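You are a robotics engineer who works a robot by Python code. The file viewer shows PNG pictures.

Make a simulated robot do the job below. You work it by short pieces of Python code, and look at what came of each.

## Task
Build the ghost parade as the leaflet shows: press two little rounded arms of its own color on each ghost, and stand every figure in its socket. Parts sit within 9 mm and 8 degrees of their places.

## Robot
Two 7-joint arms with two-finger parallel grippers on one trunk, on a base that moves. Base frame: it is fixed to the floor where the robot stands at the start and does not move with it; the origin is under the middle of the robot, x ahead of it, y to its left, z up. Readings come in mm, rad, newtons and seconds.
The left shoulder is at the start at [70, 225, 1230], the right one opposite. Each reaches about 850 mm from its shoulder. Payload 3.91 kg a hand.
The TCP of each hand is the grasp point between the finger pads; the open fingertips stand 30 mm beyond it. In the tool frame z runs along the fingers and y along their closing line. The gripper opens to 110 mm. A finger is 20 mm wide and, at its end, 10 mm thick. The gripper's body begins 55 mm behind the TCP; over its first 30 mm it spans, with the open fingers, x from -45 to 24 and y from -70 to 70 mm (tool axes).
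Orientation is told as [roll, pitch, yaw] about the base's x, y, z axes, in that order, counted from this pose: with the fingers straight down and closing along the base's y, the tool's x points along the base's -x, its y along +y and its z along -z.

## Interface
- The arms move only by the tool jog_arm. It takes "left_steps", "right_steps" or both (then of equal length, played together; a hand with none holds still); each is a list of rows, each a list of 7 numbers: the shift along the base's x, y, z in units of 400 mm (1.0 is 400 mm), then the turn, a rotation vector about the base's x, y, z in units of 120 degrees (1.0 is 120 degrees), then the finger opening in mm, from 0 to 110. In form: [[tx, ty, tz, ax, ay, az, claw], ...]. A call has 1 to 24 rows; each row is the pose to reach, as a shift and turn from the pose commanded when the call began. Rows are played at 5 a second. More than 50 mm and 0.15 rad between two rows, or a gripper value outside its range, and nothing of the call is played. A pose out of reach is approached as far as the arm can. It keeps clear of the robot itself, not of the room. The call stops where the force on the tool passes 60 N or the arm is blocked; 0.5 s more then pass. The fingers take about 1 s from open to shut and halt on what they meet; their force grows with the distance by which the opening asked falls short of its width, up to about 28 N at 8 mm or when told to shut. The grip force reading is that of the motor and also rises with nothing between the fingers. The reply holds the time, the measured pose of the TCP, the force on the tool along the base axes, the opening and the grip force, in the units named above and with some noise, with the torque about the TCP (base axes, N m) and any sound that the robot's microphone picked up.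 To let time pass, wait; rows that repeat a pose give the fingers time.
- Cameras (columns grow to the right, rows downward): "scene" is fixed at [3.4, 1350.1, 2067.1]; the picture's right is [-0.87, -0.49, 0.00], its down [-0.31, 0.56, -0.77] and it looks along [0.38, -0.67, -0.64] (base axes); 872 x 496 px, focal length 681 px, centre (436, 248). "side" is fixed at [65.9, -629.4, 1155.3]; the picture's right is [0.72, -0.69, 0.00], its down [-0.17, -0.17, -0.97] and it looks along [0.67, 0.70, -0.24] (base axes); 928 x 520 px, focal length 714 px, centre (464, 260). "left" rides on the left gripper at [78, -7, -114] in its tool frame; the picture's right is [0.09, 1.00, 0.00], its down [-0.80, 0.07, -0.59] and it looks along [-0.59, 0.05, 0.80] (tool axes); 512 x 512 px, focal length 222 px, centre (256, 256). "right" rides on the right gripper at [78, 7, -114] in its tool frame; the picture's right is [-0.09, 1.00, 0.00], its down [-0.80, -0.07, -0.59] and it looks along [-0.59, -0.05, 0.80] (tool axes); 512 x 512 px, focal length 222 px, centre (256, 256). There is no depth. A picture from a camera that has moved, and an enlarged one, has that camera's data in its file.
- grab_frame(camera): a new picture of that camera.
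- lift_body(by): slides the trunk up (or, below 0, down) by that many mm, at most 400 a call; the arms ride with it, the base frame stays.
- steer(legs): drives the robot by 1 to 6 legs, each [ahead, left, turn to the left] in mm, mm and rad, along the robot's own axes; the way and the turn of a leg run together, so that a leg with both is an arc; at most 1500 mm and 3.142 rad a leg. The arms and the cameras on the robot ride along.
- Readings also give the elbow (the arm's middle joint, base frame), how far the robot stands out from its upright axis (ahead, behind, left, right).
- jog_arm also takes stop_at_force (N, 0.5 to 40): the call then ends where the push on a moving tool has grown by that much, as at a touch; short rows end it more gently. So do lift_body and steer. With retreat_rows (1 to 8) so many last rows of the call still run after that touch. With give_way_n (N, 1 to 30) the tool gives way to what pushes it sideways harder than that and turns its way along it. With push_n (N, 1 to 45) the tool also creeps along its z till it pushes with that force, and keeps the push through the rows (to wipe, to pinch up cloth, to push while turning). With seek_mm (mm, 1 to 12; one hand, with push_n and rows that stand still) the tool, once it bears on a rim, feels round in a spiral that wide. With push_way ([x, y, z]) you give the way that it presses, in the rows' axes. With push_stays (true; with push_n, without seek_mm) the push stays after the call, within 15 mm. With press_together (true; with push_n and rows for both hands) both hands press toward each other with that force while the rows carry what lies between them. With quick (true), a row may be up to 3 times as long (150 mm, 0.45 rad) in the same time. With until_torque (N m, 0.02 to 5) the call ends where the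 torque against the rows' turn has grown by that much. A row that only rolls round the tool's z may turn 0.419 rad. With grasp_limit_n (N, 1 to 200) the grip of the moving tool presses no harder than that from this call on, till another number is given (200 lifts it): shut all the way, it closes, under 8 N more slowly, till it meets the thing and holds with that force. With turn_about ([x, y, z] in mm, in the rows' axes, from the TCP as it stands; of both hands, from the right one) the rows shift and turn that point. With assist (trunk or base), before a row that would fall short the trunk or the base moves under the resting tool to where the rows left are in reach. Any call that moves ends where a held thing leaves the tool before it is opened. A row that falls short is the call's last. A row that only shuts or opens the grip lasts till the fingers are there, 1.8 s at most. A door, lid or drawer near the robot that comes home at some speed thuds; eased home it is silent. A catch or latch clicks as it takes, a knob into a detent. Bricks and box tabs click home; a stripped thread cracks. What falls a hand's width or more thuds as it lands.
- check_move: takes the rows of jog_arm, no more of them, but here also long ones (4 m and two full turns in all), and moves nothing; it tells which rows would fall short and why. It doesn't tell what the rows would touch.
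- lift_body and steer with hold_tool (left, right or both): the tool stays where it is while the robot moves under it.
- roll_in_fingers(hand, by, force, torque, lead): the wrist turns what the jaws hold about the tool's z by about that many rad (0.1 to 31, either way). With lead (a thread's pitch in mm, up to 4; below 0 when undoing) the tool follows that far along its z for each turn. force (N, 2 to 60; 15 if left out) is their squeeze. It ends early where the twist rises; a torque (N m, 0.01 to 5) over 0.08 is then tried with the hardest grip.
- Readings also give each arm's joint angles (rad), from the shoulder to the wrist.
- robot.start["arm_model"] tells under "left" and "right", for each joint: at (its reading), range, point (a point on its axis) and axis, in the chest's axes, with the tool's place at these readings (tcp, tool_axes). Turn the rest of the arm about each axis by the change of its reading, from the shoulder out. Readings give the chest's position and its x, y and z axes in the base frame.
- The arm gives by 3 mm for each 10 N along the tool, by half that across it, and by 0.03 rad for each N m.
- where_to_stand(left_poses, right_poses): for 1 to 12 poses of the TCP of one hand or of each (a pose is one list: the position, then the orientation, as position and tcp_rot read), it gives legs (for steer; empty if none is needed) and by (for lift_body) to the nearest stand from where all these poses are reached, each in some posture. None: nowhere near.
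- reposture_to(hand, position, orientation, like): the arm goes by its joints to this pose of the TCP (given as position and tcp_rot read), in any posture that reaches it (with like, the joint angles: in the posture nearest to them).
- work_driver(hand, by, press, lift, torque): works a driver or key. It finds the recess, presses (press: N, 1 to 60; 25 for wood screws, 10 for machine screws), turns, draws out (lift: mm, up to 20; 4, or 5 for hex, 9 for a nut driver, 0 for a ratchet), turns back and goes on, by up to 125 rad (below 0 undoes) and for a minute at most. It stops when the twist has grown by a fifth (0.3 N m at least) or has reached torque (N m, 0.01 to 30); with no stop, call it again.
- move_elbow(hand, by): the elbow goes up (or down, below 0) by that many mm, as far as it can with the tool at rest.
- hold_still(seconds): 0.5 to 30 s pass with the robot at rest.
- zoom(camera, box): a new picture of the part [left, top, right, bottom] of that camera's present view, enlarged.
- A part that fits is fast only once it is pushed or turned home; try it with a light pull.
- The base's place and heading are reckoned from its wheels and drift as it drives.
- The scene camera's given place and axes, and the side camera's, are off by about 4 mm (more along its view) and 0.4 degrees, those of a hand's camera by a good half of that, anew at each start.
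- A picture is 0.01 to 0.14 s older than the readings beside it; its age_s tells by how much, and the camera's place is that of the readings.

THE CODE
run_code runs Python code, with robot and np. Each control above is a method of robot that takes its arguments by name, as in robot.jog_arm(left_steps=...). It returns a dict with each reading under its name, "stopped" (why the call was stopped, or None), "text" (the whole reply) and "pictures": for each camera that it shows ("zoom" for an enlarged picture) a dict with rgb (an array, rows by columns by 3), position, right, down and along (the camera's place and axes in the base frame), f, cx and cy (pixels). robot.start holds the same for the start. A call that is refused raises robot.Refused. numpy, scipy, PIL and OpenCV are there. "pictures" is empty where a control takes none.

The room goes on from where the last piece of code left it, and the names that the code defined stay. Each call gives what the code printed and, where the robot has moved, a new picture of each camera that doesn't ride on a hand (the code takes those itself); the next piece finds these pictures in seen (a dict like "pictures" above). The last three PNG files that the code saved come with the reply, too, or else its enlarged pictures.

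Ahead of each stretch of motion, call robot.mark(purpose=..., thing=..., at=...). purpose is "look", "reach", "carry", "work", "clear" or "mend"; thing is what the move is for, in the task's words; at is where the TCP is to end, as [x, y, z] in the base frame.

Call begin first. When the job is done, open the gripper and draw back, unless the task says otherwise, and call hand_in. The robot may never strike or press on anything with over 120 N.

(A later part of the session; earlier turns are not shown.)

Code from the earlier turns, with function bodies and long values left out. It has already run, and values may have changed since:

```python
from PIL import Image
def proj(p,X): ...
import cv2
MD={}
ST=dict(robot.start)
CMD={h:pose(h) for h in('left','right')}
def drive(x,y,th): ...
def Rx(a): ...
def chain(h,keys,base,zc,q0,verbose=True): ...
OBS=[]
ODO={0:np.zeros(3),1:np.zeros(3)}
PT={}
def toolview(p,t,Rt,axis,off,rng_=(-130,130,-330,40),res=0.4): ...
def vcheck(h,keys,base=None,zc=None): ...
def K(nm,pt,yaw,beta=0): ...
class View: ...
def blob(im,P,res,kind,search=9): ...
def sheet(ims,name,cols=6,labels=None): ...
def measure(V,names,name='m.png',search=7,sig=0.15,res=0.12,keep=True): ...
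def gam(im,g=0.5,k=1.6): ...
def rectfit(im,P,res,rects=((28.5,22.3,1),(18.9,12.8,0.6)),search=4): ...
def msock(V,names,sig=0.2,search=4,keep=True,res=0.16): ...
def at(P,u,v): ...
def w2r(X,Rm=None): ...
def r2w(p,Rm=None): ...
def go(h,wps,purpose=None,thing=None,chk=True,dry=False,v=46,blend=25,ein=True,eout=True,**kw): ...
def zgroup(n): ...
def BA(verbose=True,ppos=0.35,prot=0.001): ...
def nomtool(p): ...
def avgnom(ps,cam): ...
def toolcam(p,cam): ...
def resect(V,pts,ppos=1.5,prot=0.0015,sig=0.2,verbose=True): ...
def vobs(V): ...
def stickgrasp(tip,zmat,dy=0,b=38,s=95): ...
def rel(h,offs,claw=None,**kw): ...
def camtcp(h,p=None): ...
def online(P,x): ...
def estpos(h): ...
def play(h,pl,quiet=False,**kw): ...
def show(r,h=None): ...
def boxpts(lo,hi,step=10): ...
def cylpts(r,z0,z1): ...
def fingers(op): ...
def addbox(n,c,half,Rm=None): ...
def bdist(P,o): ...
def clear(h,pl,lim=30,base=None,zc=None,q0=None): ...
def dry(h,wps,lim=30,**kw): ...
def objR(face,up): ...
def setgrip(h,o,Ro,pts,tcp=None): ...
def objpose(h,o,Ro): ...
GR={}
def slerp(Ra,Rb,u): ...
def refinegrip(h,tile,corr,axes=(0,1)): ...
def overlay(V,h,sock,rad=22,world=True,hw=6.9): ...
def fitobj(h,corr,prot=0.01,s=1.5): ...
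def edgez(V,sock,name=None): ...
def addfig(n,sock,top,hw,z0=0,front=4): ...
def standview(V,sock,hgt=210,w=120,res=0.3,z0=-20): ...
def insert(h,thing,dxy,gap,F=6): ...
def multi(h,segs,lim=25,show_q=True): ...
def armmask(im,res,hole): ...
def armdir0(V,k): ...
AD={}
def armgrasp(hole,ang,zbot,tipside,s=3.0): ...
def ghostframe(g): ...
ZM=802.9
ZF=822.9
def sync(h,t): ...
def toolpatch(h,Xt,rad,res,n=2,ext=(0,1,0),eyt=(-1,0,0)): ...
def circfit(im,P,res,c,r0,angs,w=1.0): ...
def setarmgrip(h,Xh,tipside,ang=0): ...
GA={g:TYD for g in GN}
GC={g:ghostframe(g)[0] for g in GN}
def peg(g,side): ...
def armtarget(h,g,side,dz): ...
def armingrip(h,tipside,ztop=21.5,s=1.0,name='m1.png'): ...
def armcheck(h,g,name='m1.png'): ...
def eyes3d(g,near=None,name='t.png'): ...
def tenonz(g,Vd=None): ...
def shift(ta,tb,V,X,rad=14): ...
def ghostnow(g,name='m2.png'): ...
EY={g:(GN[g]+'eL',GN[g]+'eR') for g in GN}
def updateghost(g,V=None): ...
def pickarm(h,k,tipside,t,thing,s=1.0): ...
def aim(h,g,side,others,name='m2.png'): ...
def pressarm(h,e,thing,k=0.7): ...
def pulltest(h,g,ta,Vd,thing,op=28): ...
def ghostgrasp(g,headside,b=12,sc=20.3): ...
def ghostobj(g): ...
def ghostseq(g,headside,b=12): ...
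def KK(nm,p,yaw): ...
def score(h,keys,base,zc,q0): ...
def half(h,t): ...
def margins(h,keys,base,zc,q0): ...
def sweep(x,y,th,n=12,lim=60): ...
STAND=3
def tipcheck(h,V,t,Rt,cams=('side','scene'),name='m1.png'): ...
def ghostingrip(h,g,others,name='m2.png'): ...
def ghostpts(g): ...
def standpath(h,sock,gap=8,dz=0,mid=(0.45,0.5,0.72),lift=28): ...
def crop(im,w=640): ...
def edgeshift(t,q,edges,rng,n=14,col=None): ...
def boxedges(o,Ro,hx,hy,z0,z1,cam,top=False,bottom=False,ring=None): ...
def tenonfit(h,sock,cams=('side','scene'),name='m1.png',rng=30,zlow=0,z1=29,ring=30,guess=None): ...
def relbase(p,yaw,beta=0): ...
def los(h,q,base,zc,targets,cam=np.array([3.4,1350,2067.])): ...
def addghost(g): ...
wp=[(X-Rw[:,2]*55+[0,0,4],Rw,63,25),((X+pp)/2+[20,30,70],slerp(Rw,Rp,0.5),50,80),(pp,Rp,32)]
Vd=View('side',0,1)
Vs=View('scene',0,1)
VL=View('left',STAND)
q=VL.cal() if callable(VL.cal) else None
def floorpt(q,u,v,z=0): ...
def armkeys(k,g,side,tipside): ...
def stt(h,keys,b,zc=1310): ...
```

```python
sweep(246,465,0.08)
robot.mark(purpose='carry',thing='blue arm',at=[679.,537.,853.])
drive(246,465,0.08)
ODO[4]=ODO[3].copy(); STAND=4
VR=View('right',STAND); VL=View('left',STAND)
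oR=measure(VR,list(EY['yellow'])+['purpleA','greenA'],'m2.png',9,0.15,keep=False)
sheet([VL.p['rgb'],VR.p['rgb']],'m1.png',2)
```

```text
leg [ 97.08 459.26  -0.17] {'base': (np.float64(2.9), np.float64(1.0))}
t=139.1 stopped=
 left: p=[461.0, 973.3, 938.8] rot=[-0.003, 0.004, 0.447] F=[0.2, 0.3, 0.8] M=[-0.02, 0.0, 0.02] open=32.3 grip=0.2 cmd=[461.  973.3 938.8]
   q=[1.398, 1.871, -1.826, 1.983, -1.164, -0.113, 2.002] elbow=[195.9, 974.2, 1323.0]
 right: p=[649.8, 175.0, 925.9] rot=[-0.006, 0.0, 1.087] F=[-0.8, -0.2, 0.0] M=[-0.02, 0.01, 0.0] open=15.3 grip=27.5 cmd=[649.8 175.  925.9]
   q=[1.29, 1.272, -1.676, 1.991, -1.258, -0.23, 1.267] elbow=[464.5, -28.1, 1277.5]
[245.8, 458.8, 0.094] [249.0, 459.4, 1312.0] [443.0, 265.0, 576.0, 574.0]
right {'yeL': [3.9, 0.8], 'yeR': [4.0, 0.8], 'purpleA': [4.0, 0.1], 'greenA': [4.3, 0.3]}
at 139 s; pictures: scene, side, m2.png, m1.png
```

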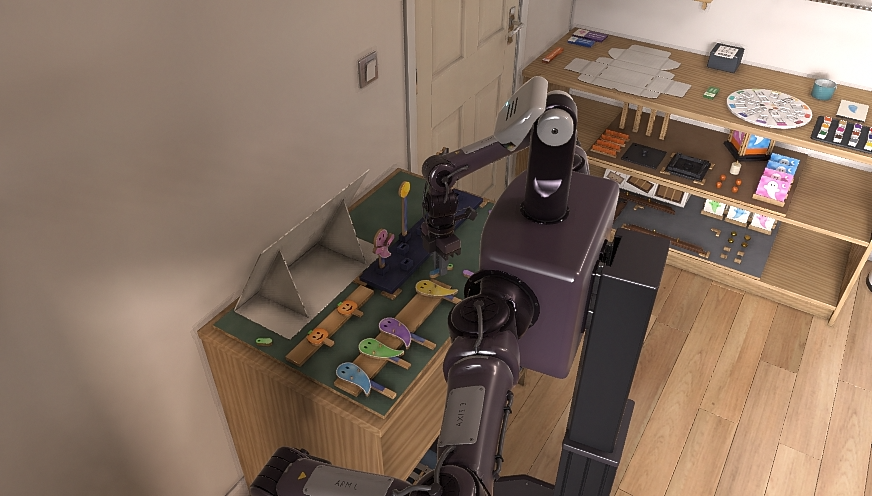

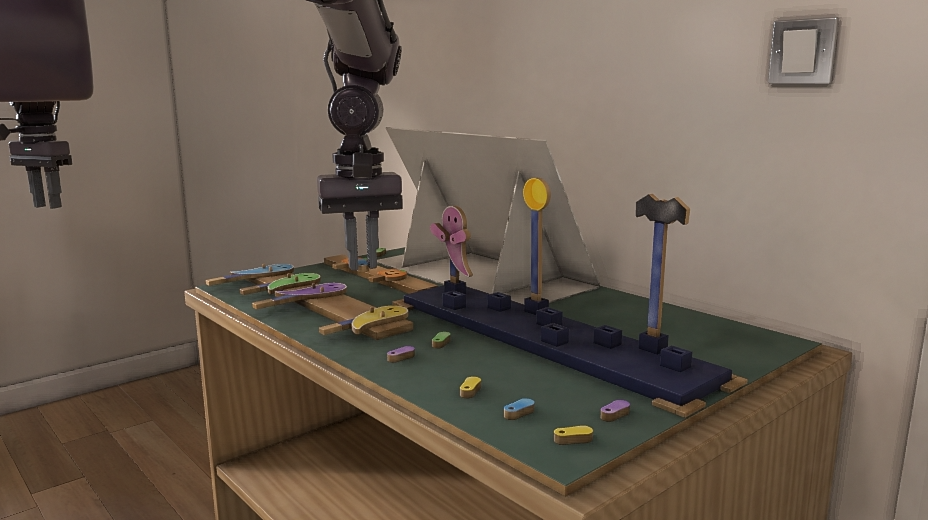

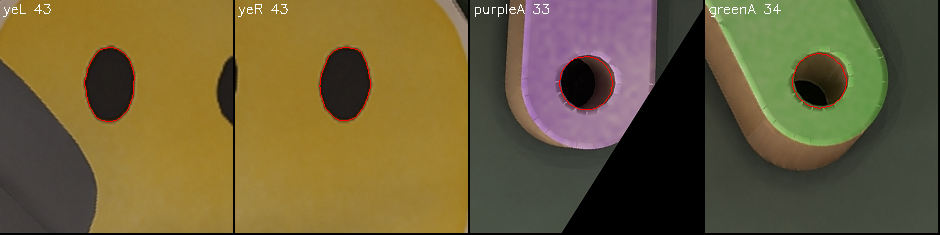

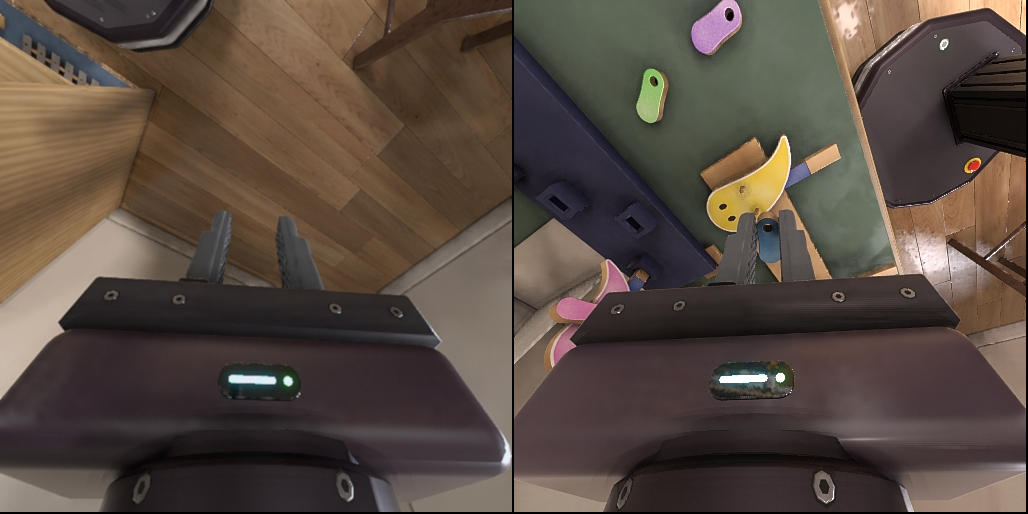

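```python
for k,X in oR.items(): VR.obs(k,X,0.15)
ims,oS=msock(VR,['Sblue','Spk1'],0.25,7)
BA(ppos=1.0)
for g in['blue','green','purple','yellow']: print(g,(PT[EY[g][0]]+PT[EY[g][1]])/2-GC[g],GA[g])
Vs=View('scene',0,1); o=measure(Vs,list(EY['blue'])+list(EY['green']),'m2.png',7,keep=False)
Xh,ang=armingrip('right',False); print(GR['right'])
ph,Rh=armtarget('right','blue',1,13)
wp=[(ph+[-5,-40,32],Rh,0,25),(ph,Rh,0)]
dry('right',wp,25)
```

```text
right {'Sblue': [5.2, 1.2], 'Spk1': [4.3, 1.1]}
scene [ 1.77  0.13 -2.7 ] [ 0.33  0.06 -0.01] +- [2.84 1.62 2.2 ] [0.04 0.08 0.08]
side [-3.48  0.07 -2.64] [-0.02  0.03  0.11] +- [1.88 1.08 1.38] [0.02 0.1  0.03]
left [ 1.55 -0.16 -1.06] [0.14 0.02 0.14] +- [0.31 1.09 1.09] [0.1  0.08 0.06]
right [2.21 1.01 1.61] [-0.08 -0.17 -0.21] +- [0.23 0.73 0.83] [0.07 0.07 0.05]
odo 1 [0.83 2.47] 0.12
odo 2 [-1.72  2.3 ] 0.43
odo 3 [-2.47  3.74] 0.51
odo 4 [-6.58  2.96] 0.32
rms 1.05 worst [('left', 'yeR', 8.3), ('left', 'yeL', 7.4), ('left', 'pi3eR', 4.3), ('left', 'pi3eL', 3.5), ('right', 'Sblue', 2.8)]
z {'S': 841.01, 'T': 810.85, 'E': 822.89, 'H': 812.9}
  view left [ 0.1  -0.37  0.13] [ 0.   -0.01  0.01]
  view left [0.49 0.32 0.08] [-0.    0.01 -0.  ]
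  view left [0.13 0.04 0.04] [-0.  0.  0.]
  view right [ 0.01 -0.05  0.05] [0. 0. 0.]
blue [ 0.02 -0.05 -0.01] -2.5727987013966533
green [ 0.02 -0.01  0.01] -2.5727987013966533
purple [ 0.02 -0.06 -0.03] -2.5727987013966533
yellow [-0.06 -0.03  0.02] -2.5727987013966533
scene {'beL': [-0.0, 0.0], 'beR': [-0.1, 0.0], 'geL': [-0.1, -0.0], 'geR': [-0.1, 0.1]}
hole [ 0.7   0.19 21.5 ] 3.18 hub [ 0.48  0.15 21.5 ] 8.02 tip [-21.88   0.26  21.5 ] 8.67 L 39.04 z from size 24.8 ang -0.2 -> [ 0.59  0.17 21.5 ]
(array([-0.55, -0.04, 33.36]), array([[-1., -0.,  0.],
       [-0.,  1.,  0.],
       [-0.,  0., -1.]]))
10 every row is in reach
  rows 10 clear: {'held-lying': (4, 9), 'fing-lying': (7, 9)} q_end [ 1.23  0.06 -1.7   1.21 -1.3  -0.26  1.72]
at 139 s; pictures: scene, side, m2.png, m1.png
```

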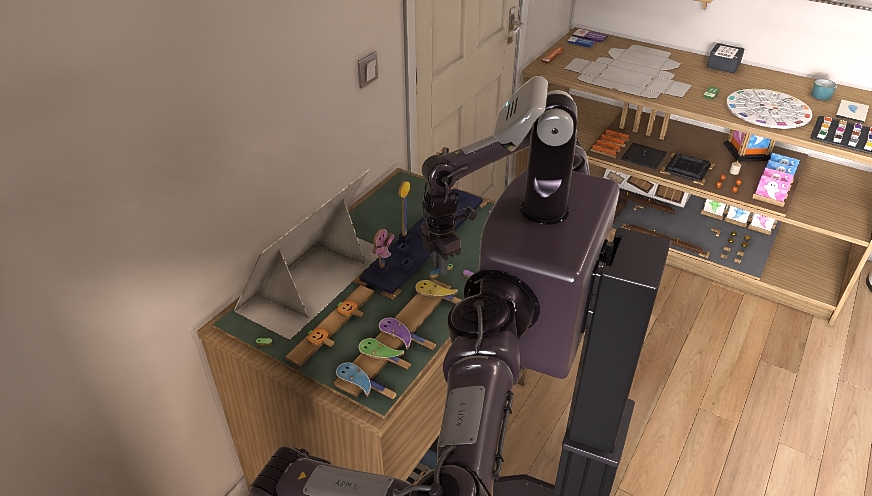

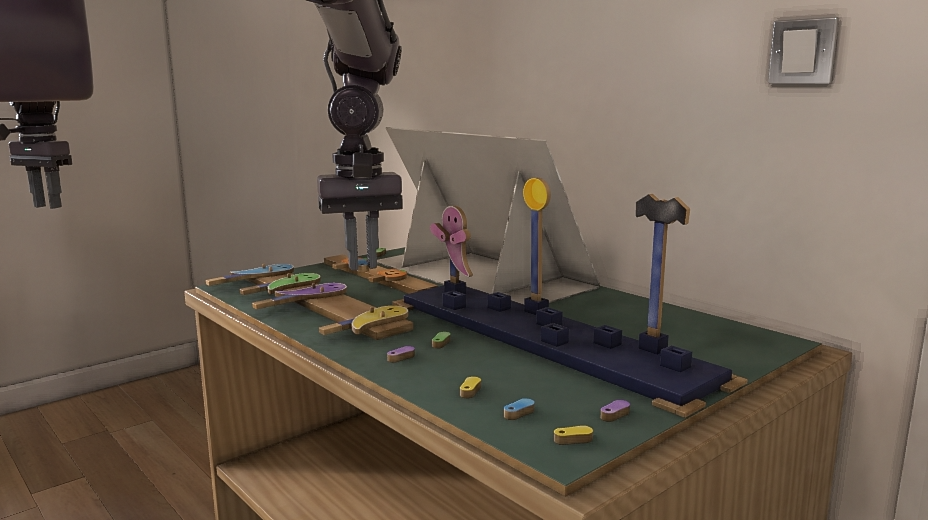

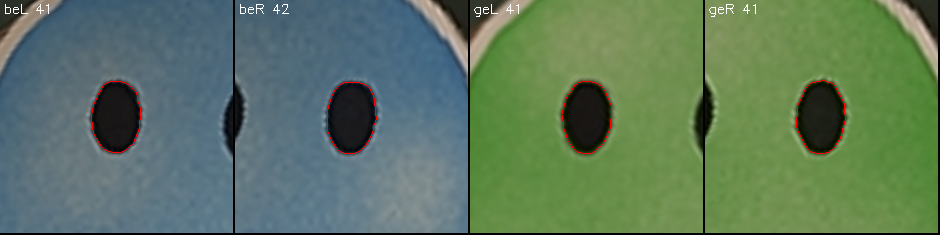

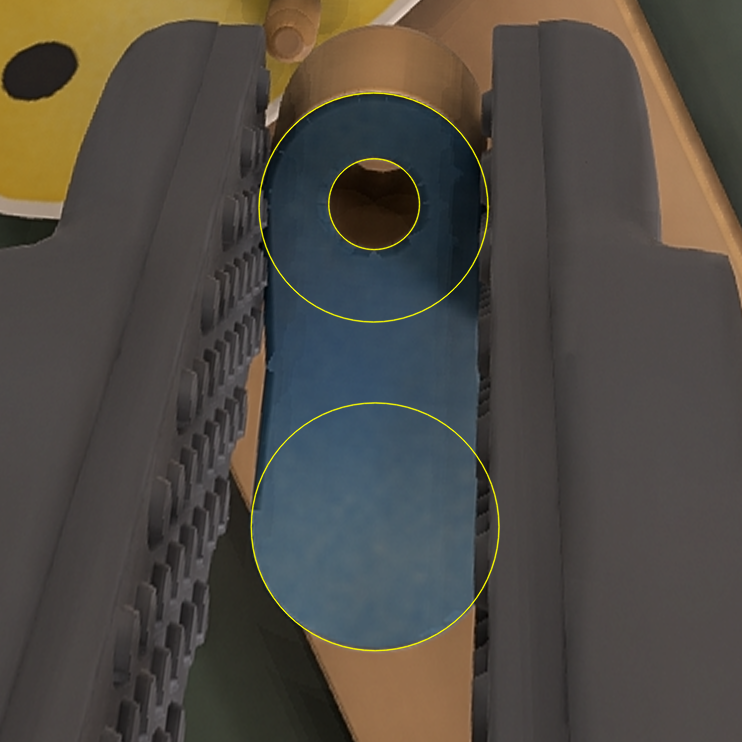

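```python
r=go('right',wp,'carry','blue arm')
V,t,e=aim('right','blue',1,['green','purple'])
Image.fromarray(V.p['rgb']).resize((800,800)).save('m1.png')
```

```text
t=142.3 stopped=
 right: p=[689.9, 532.4, 868.1] rot=[0.0, 0.001, 1.086] F=[0.5, -0.1, -0.1] M=[-0.05, 0.01, 0.0] open=15.3 grip=27.7 cmd=[688.34 535.02 869.26]
   q=[1.314, 0.061, -1.838, 1.265, -1.223, -0.162, 1.789] elbow=[626.9, 268.3, 1235.1]
right {'beL': [0.2, -1.3], 'beR': [-0.6, -0.7], 'geL': [-0.7, -0.4], 'geR': [-0.7, -0.3]}
using ['beL', 'beR', 'geL', 'geR']
resect d [ 0.18  0.98 -0.43] [ 0.02  0.04 -0.08] rms 1.78 tcp [680.96 536.77 868.6 ] cmd [679.31 537.9  869.26] read [680.88 535.29 868.1 ] rot vs cmd [-0.01  0.03  0.23]
hole - peg [ 1.62 -1.14 12.34] arm angle 65.2 tilt [-0.03 -0.01]
at 142 s; pictures: scene, side, m2.png, m1.png
```

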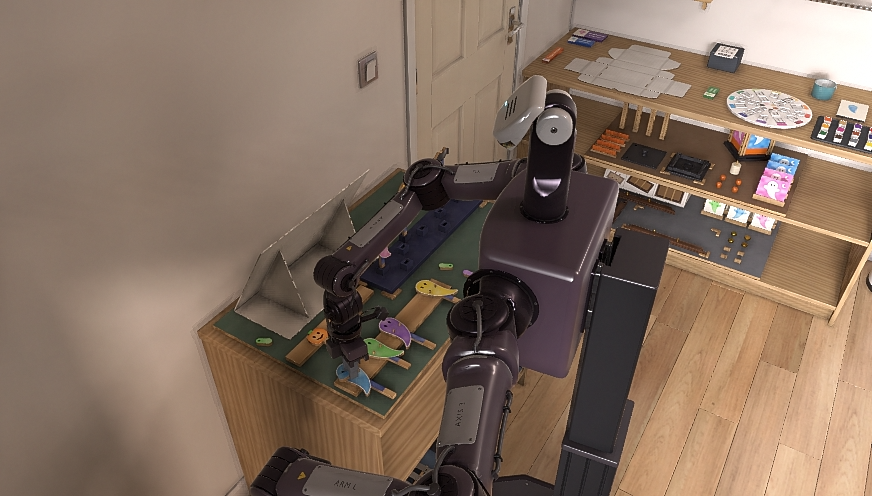

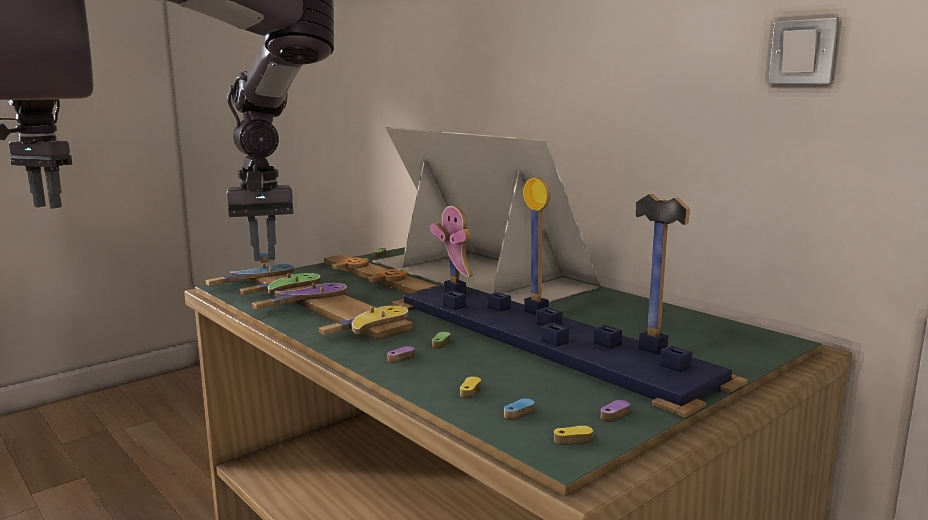

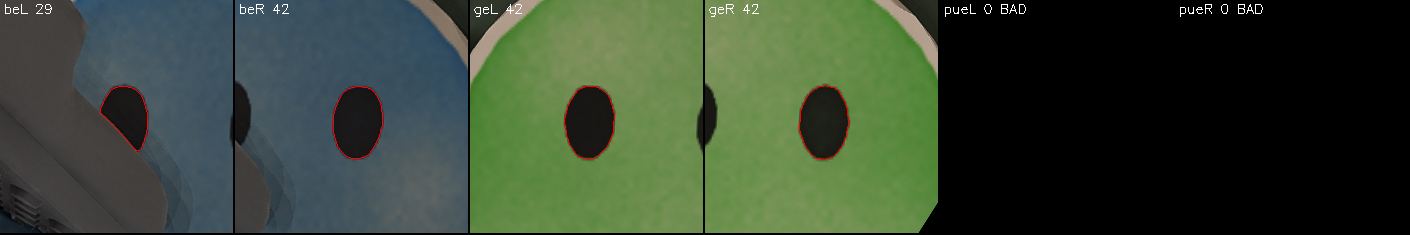

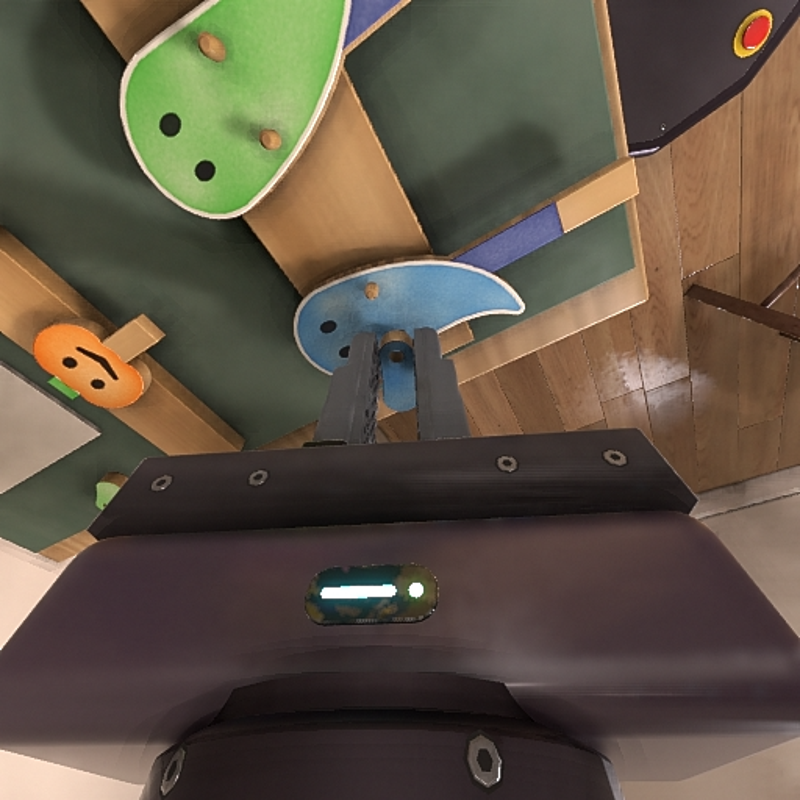

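```python
OBS[:]=[o for o in OBS if not(o[0] is V.p and o[3]=='beL')]
def measure(V,names,name='m.png',search=7,sig=0.15,res=0.12,keep=True):
    ims=[];lab=[];out={}
    for k in names:
        kind='eye' if k[-2:] in('eL','eR') else 'hole'
        im,P=V.patch(PT[k],14,res)
        X,a=blob(im,P,res,kind,search); ims.append(im)
        ok=X is not None and ((36.5<a<46) if kind=='eye' else (28<a<40))
        lab.append(f'{k} {a:.0f}'+('' if ok else ' BAD'))
        if ok:
            out[k]=X
            if keep: V.obs(k,X,sig)
    sheet(ims,name,7,lab)
    print(V.cam,{k:(v-PT[k])[:2].round(1).tolist() for k,v in out.items()}); return out
V,t,e=aim('right','blue',1,['green','k2eL','k2eR'])
def pegcheck(V,g,side,t=None):
    """picture with the model's peg drawn in (after taking out the view's own offset)"""
    tl=V.tile(peg(g,side)+[0,0,4],14,2); q=V.tcal(tl); im=gam(tl['rgb'],0.6,1.3).copy()
    pts=vobs(V); q0=V.cal(); off=np.mean([floorpt(q0,*uv,X[2])-X for X,uv in pts[:2]],0)
    a=np.linspace(0,6.283,24)
    for z,r_,c in((0,3,(0,255,0)),(7.1,3,(255,0,0)),(8.3,1.8,(255,255,0))):
        for uv in proj(q,peg(g,side)+off+np.c_[r_*np.cos(a),r_*np.sin(a),0*a+z]): cv2.circle(im,(int(uv[0]),int(uv[1])),0,c,-1)
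    u=proj(q,peg(g,side)+[0,0,4]).astype(int); return cv2.resize(im[max(0,u[1]-90):u[1]+90,max(0,u[0]-90):u[0]+90],None,fx=3,fy=3,interpolation=cv2.INTER_NEAREST)
sheet([pegcheck(V,'blue',-1),pegcheck(V,'green',1)],'m1.png',2)
```

```text
right {'beR': [-0.6, -0.7], 'geL': [-0.7, -0.4], 'geR': [-0.7, -0.3], 'k2eL': [-1.0, -0.8], 'k2eR': [-1.0, -0.8]}
using ['beR', 'geL', 'geR', 'k2eL', 'k2eR']
resect d [-0.16  0.87 -0.24] [ 0.01  0.09 -0.05] rms 0.31 tcp [681.16 536.68 868.39] cmd [679.31 537.9  869.26] read [680.88 535.29 868.1 ] rot vs cmd [0.03 0.08 0.24]
hole - peg [ 1.8  -1.21 12.13] arm angle 65.2 tilt [-0.08  0.03]
at 142 s; pictures: m2.png, m1.png
```

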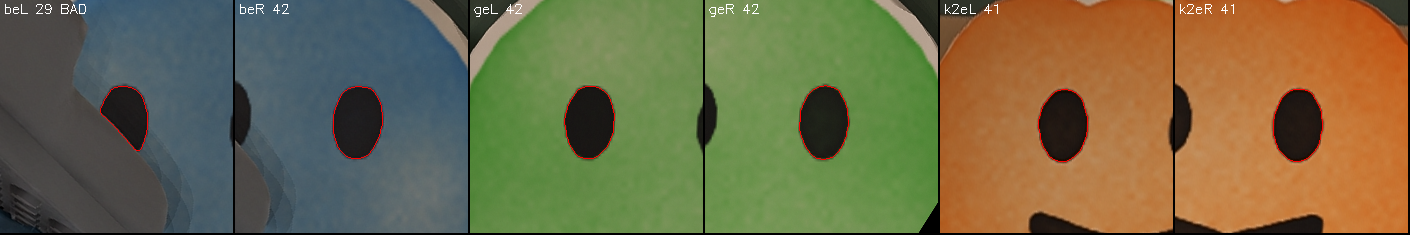

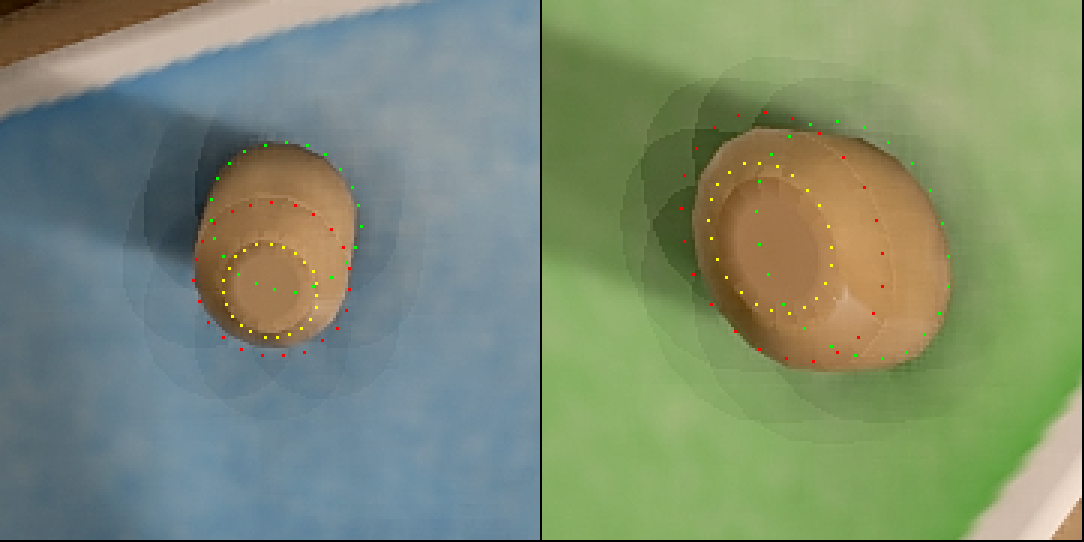

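```python
r=pressarm('right',e,'blue arm',0.8)
print(r['text'][-400:])
```

```text
t=144.4 stopped=
 right: p=[689.0, 532.5, 856.9] rot=[0.001, -0.003, 1.089] F=[-1.8, -1.6, 11.5] M=[0.02, 0.02, 0.03] open=15.3 grip=28.1 cmd=[686.91 535.98 852.13]
   q=[1.288, 0.051, -1.85, 1.236, -1.199, -0.171, 1.77] elbow=[622.3, 270.2, 1226.5]
  EXTRA: ['heard: snap']
went down 11.1 of 12.1
.236, -1.199, -0.171, 1.77]
right_elbow: [622.3, 270.2, 1226.5]
right joints allow a turn about the tool's z of: [1.396, -5.236]
trunk travel left (down, up): [-807.0, 133.0]
robot x, y, heading: [245.8, 458.9, 0.094]
stands out: [515.0, 265.0, 577.0, 291.0]
chest position: [248.8, 460.9, 1315.0]
chest axes: [[0.9954, 0.0955, -0.0016], [-0.0955, 0.9954, -0.0021], [0.0014, 0.0023, 1.0]]
heard: snap
at 144 s; pictures: scene, side
```

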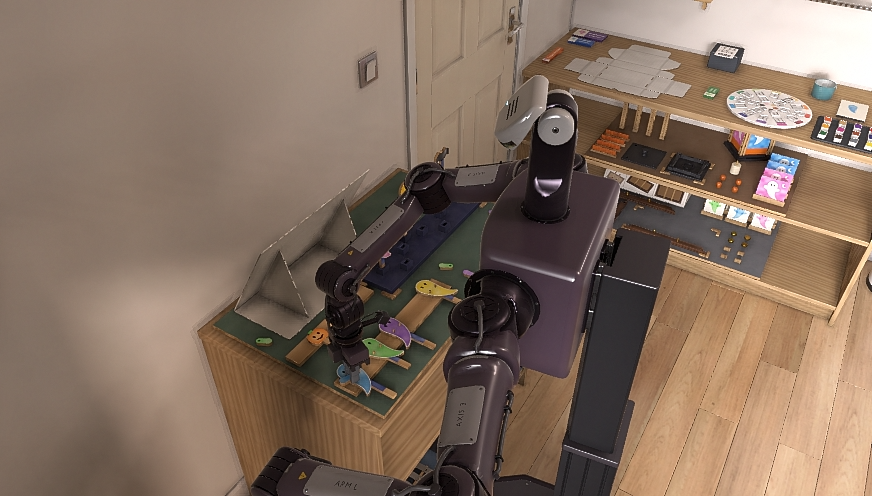

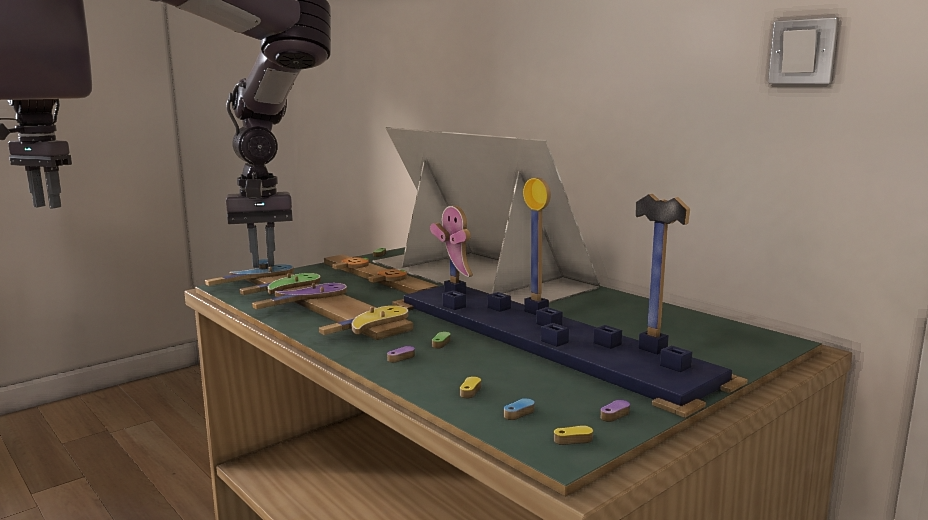

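```python
Vd=View('side',0,1); ta=tenonz('blue',Vd); ok=pulltest('right','blue',ta,Vd,'blue arm'); print(ok)
def toarm(h,k,tipside,dz=18,rise=35,via=None):
    X,Rw=r2w(*CMD[h]); pg,Rg=armgrasp(PT[k],AD[k],ZM+2.3,tipside,1.0); d=pg-X; d[2]=0; d/=np.linalg.norm(d)
    return [(X+[0,0,rise],Rw,28,22)]+(via or [])+[(pg+[0,0,62]-d*12,Rg,28,35),(pg+[0,0,dz],Rg,28)]
wp=toarm('right','blueA',True); dry('right',wp,25)
```

```text
pull: tenon moved (right, up) [0.  3.4] F [-0.1, 0.2, 0.3]
set down F [-0.4, 0.0, 0.3]
True
18 every row is in reach
  rows 18 clear: {'fing-lying': (17, 0), 'fing-cab': (21, 17)} q_end [ 1.56  1.5  -2.36  1.21 -0.81  0.26 -1.61]
at 147 s; pictures: scene, side, 1061_zoom.png, 1063_zoom.png, 1064_zoom.png
```

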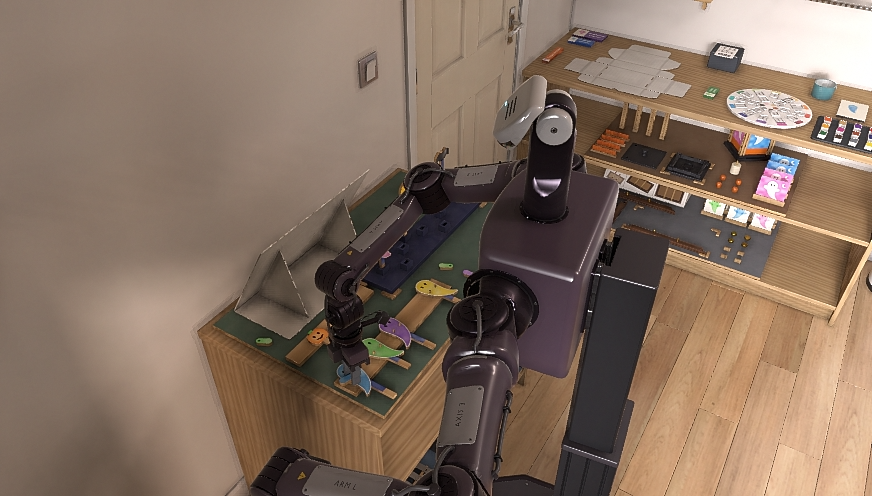

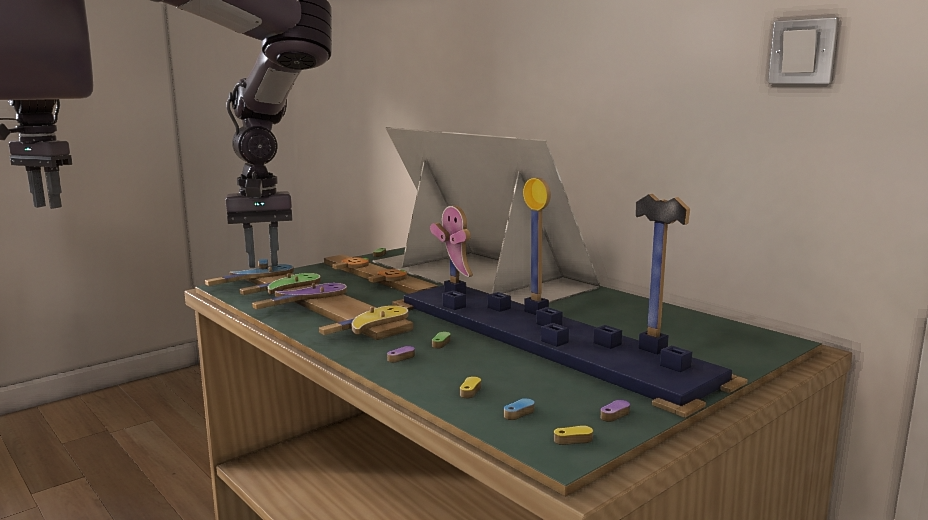

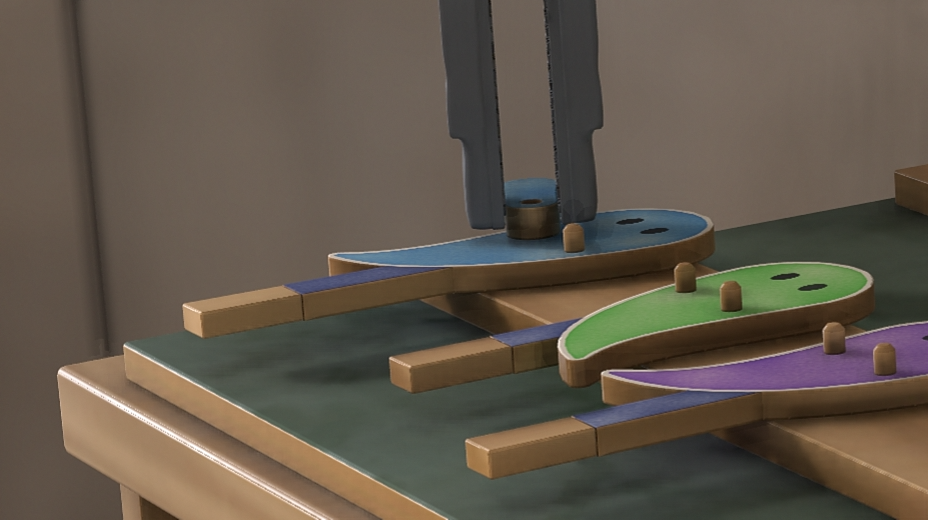

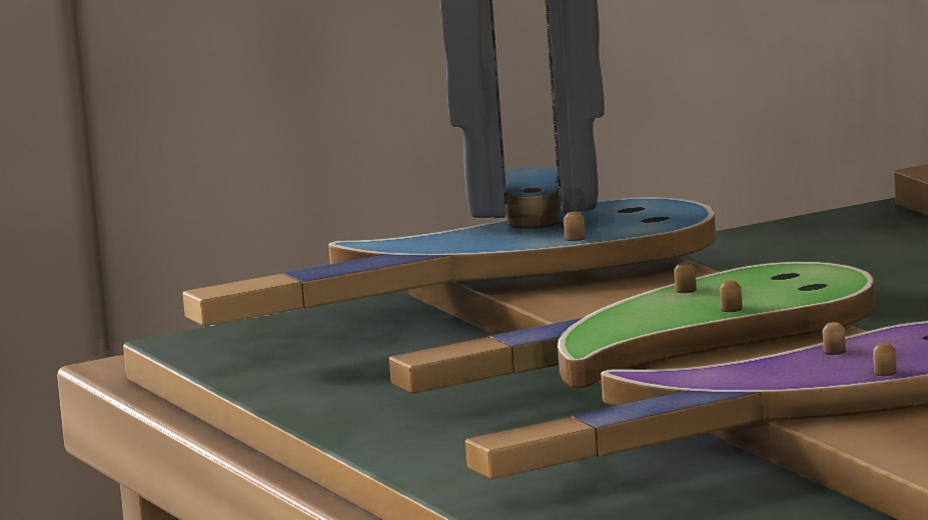

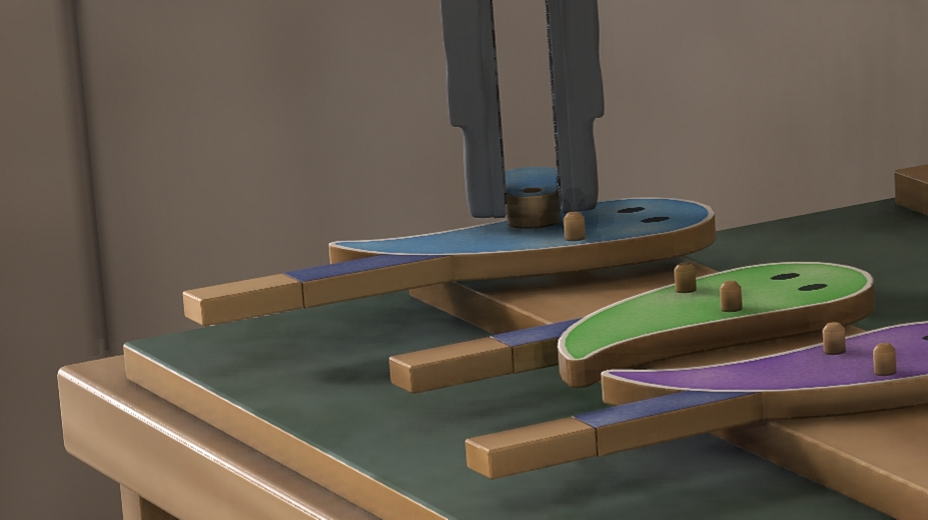

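```python
r=go('right',wp,'reach','blue arm')
def lookarm(h,k,others,name='m2.png'):
    V=View(h,STAND); o=measure(V,[k]+others,name,6,0.15,keep=False)
    med=np.median([o[j]-PT[j] for j in o],0); good=[j for j in o if np.linalg.norm(o[j]-PT[j]-med)<1.2]; print('using',good)
    for j in good: V.obs(j,o[j],0.1 if j==k else 0.2)
    t,Rt=resect(V,vobs(V)); a,im=armdir0(V,k); print('direction',round(a,1),'mapped',AD.get(k)); sheet([im,V.p['rgb']],'m1.png',2)
    return V,t,k in good
V,t,ok=lookarm('right','blueA',['yellowA','yellowB','purpleB'])
updateghost('blue')
```

```text
t=151.3 stopped=
 right: p=[597.9, -159.7, 852.0] rot=[0.0, 0.002, 3.099] F=[-0.5, -0.1, -0.5] M=[0.04, -0.01, 0.0] open=28.2 grip=0.2 cmd=[ 597.4  -156.73  853.2 ]
   q=[1.407, 1.531, -2.162, 1.225, -0.84, 0.229, -1.648] elbow=[393.6, -57.9, 1293.9]
right {'blueA': [0.5, 0.1], 'yellowA': [0.6, 0.2], 'yellowB': [0.5, 0.1], 'purpleB': [0.6, 0.0]}
using ['blueA', 'yellowA', 'yellowB', 'purpleB']
resect d [0.14 0.38 0.46] [-0.01  0.02 -0.02] rms 0.17 tcp [ 590.17 -156.74  852.56] cmd [ 592.26 -154.35  853.2 ] read [ 592.78 -157.31  852.  ] rot vs cmd [-0.07 -0.06  0.18]
direction -1.7 mapped -2.278055751348781
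scene {'beL': [-1.1, -0.9], 'beR': [-1.1, -0.9]}
moved [-1.08 -0.93 -0.01]
blue [707.09 522.64 822.89] eyes angle -2.83 stick angle -2.96
at 151 s; pictures: scene, side, m2.png, m1.png, t.png
```

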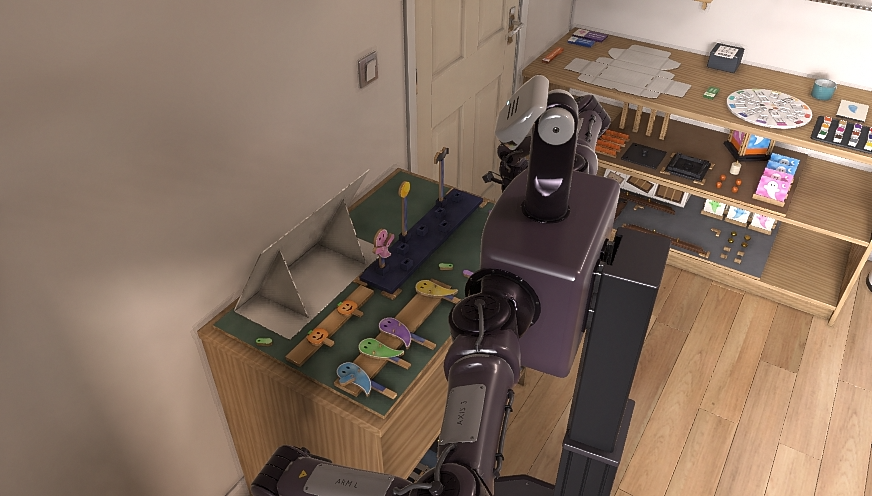

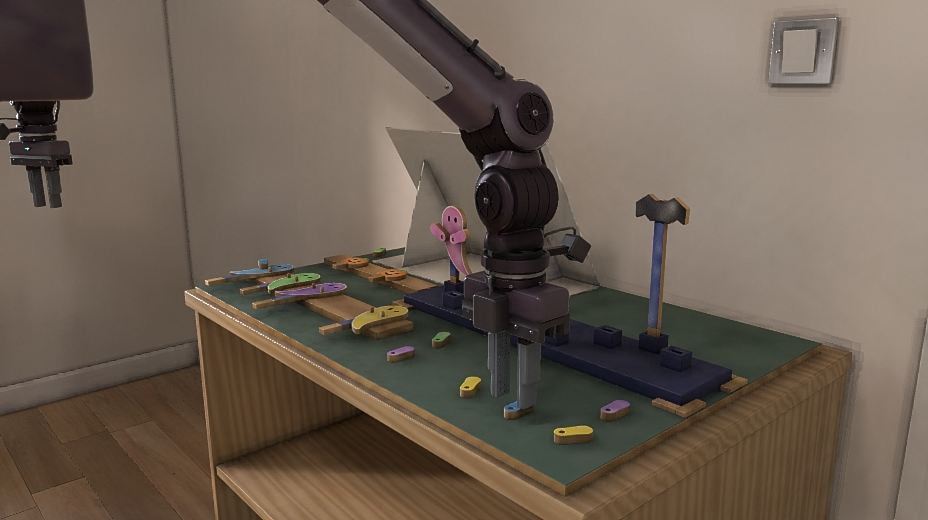

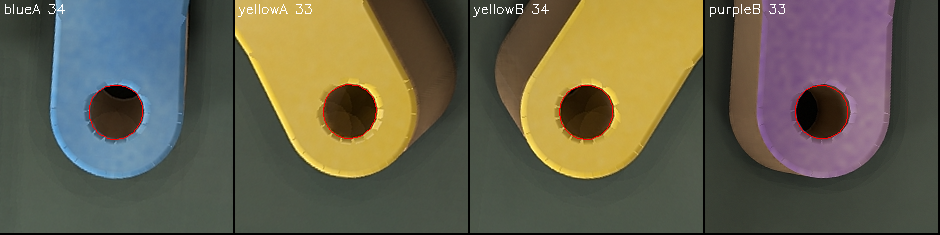

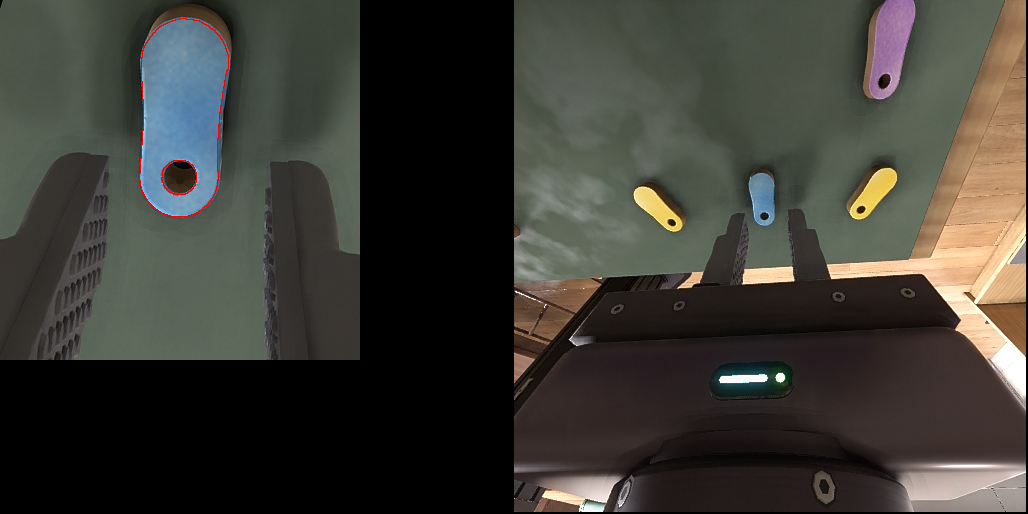

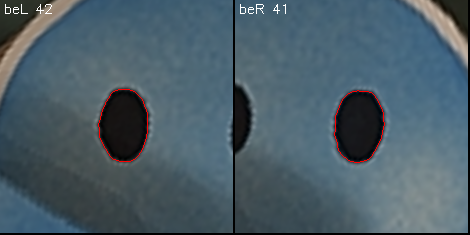

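```python
Xh=pickarm('right','blueA',True,half('right',t),'blue arm')
def topeg(h,g,side,rise=62,via=None):
    X,Rw=r2w(*CMD[h]); ph,Rh=armtarget(h,g,side,13); d=ph-X; d[2]=0; d/=np.linalg.norm(d)
    return [(X+[0,0,rise],Rw,0,35)]+(via or [])+[(ph+[0,0,30]-d*15,Rh,0,24),(ph,Rh,0)]
wp=topeg('right','blue',-1); dry('right',wp,25)
```

```text
t=153.3 stopped=
 right: p=[597.9, -157.0, 835.5] rot=[0.0, 0.002, 3.099] F=[0.1, 0.7, -0.1] M=[-0.01, 0.03, -0.03] open=15.3 grip=28.1 cmd=[ 597.4  -156.73  835.2 ]
   q=[1.349, 1.478, -2.185, 1.189, -0.764, 0.26, -1.602] elbow=[406.8, -52.6, 1289.6]
hole [-1.15 -0.25 21.5 ] 3.48 hub [-1.17 -0.12 21.5 ] 7.76 tip [21.86  0.47 21.5 ] 9.17 L 39.97 z from size 21.6 ang 1.8 -> [-1.2  -0.19 21.57]
18 every row is in reach
  rows 18 clear: {'held-lying': (4, 17), 'fing-lying': (5, 17), 'held-cab': (23, 0)} q_end [ 1.32  0.13 -1.85  1.32 -1.21 -0.17  0.9 ]
at 153 s; pictures: scene, side, m1.png
```

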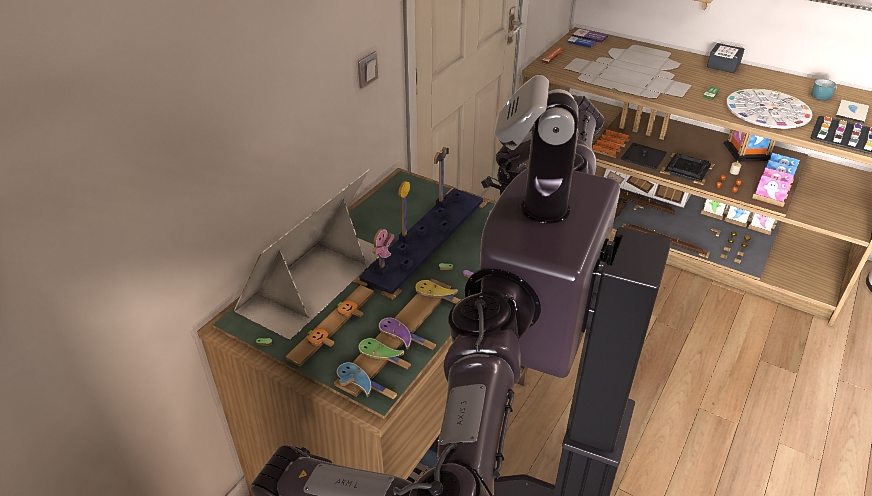

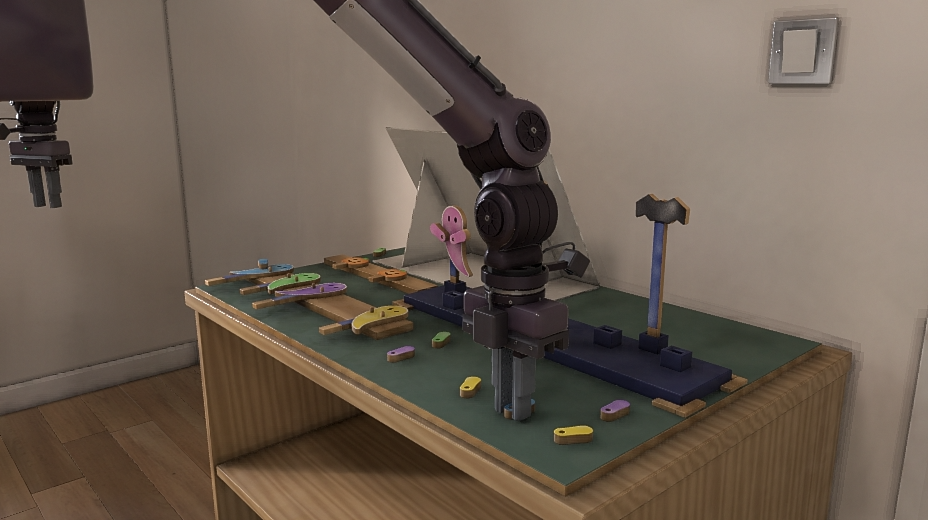

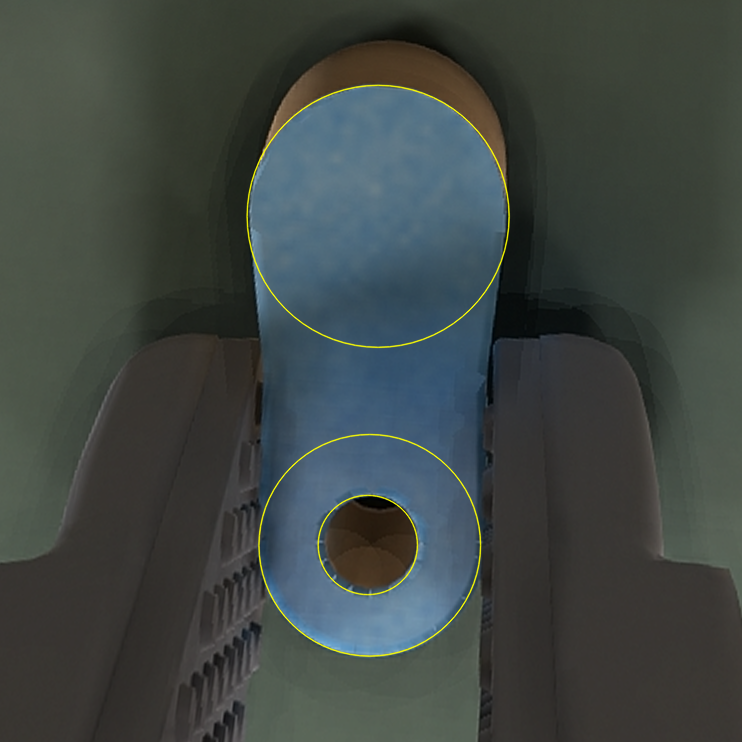

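```python
r=go('right',wp,'carry','blue arm')
V,t,e=aim('right','blue',-1,['green','k2eL','k2eR'])
Image.fromarray(V.p['rgb']).resize((700,700)).save('m1.png')
```

```text
t=157.7 stopped=
 right: p=[689.5, 505.2, 866.2] rot=[0.001, 0.0, 1.964] F=[-0.2, 0.3, 0.7] M=[-0.02, 0.01, 0.01] open=15.2 grip=28.0 cmd=[686.4  506.61 867.46]
   q=[1.288, 0.159, -1.796, 1.347, -1.243, -0.215, 0.89] elbow=[626.6, 236.8, 1224.0]
right {'b2eL': [0.3, 0.1], 'b2eR': [0.4, 0.1], 'geL': [0.4, 0.4], 'geR': [0.4, 0.4]}
using ['b2eL', 'b2eR', 'geL', 'geR']
resect d [ 0.5   0.08 -0.55] [-0.   -0.    0.01] rms 0.1 tcp [679.72 510.02 866.65] cmd [677.52 509.48 867.46] read [680.64 508.09 866.2 ] rot vs cmd [-0.    0.17 -0.12]
hole - peg [ 2.11  0.54 12.19] arm angle -65.1 tilt [-0.17 -0.  ]
at 158 s; pictures: scene, side, m2.png, m1.png
```

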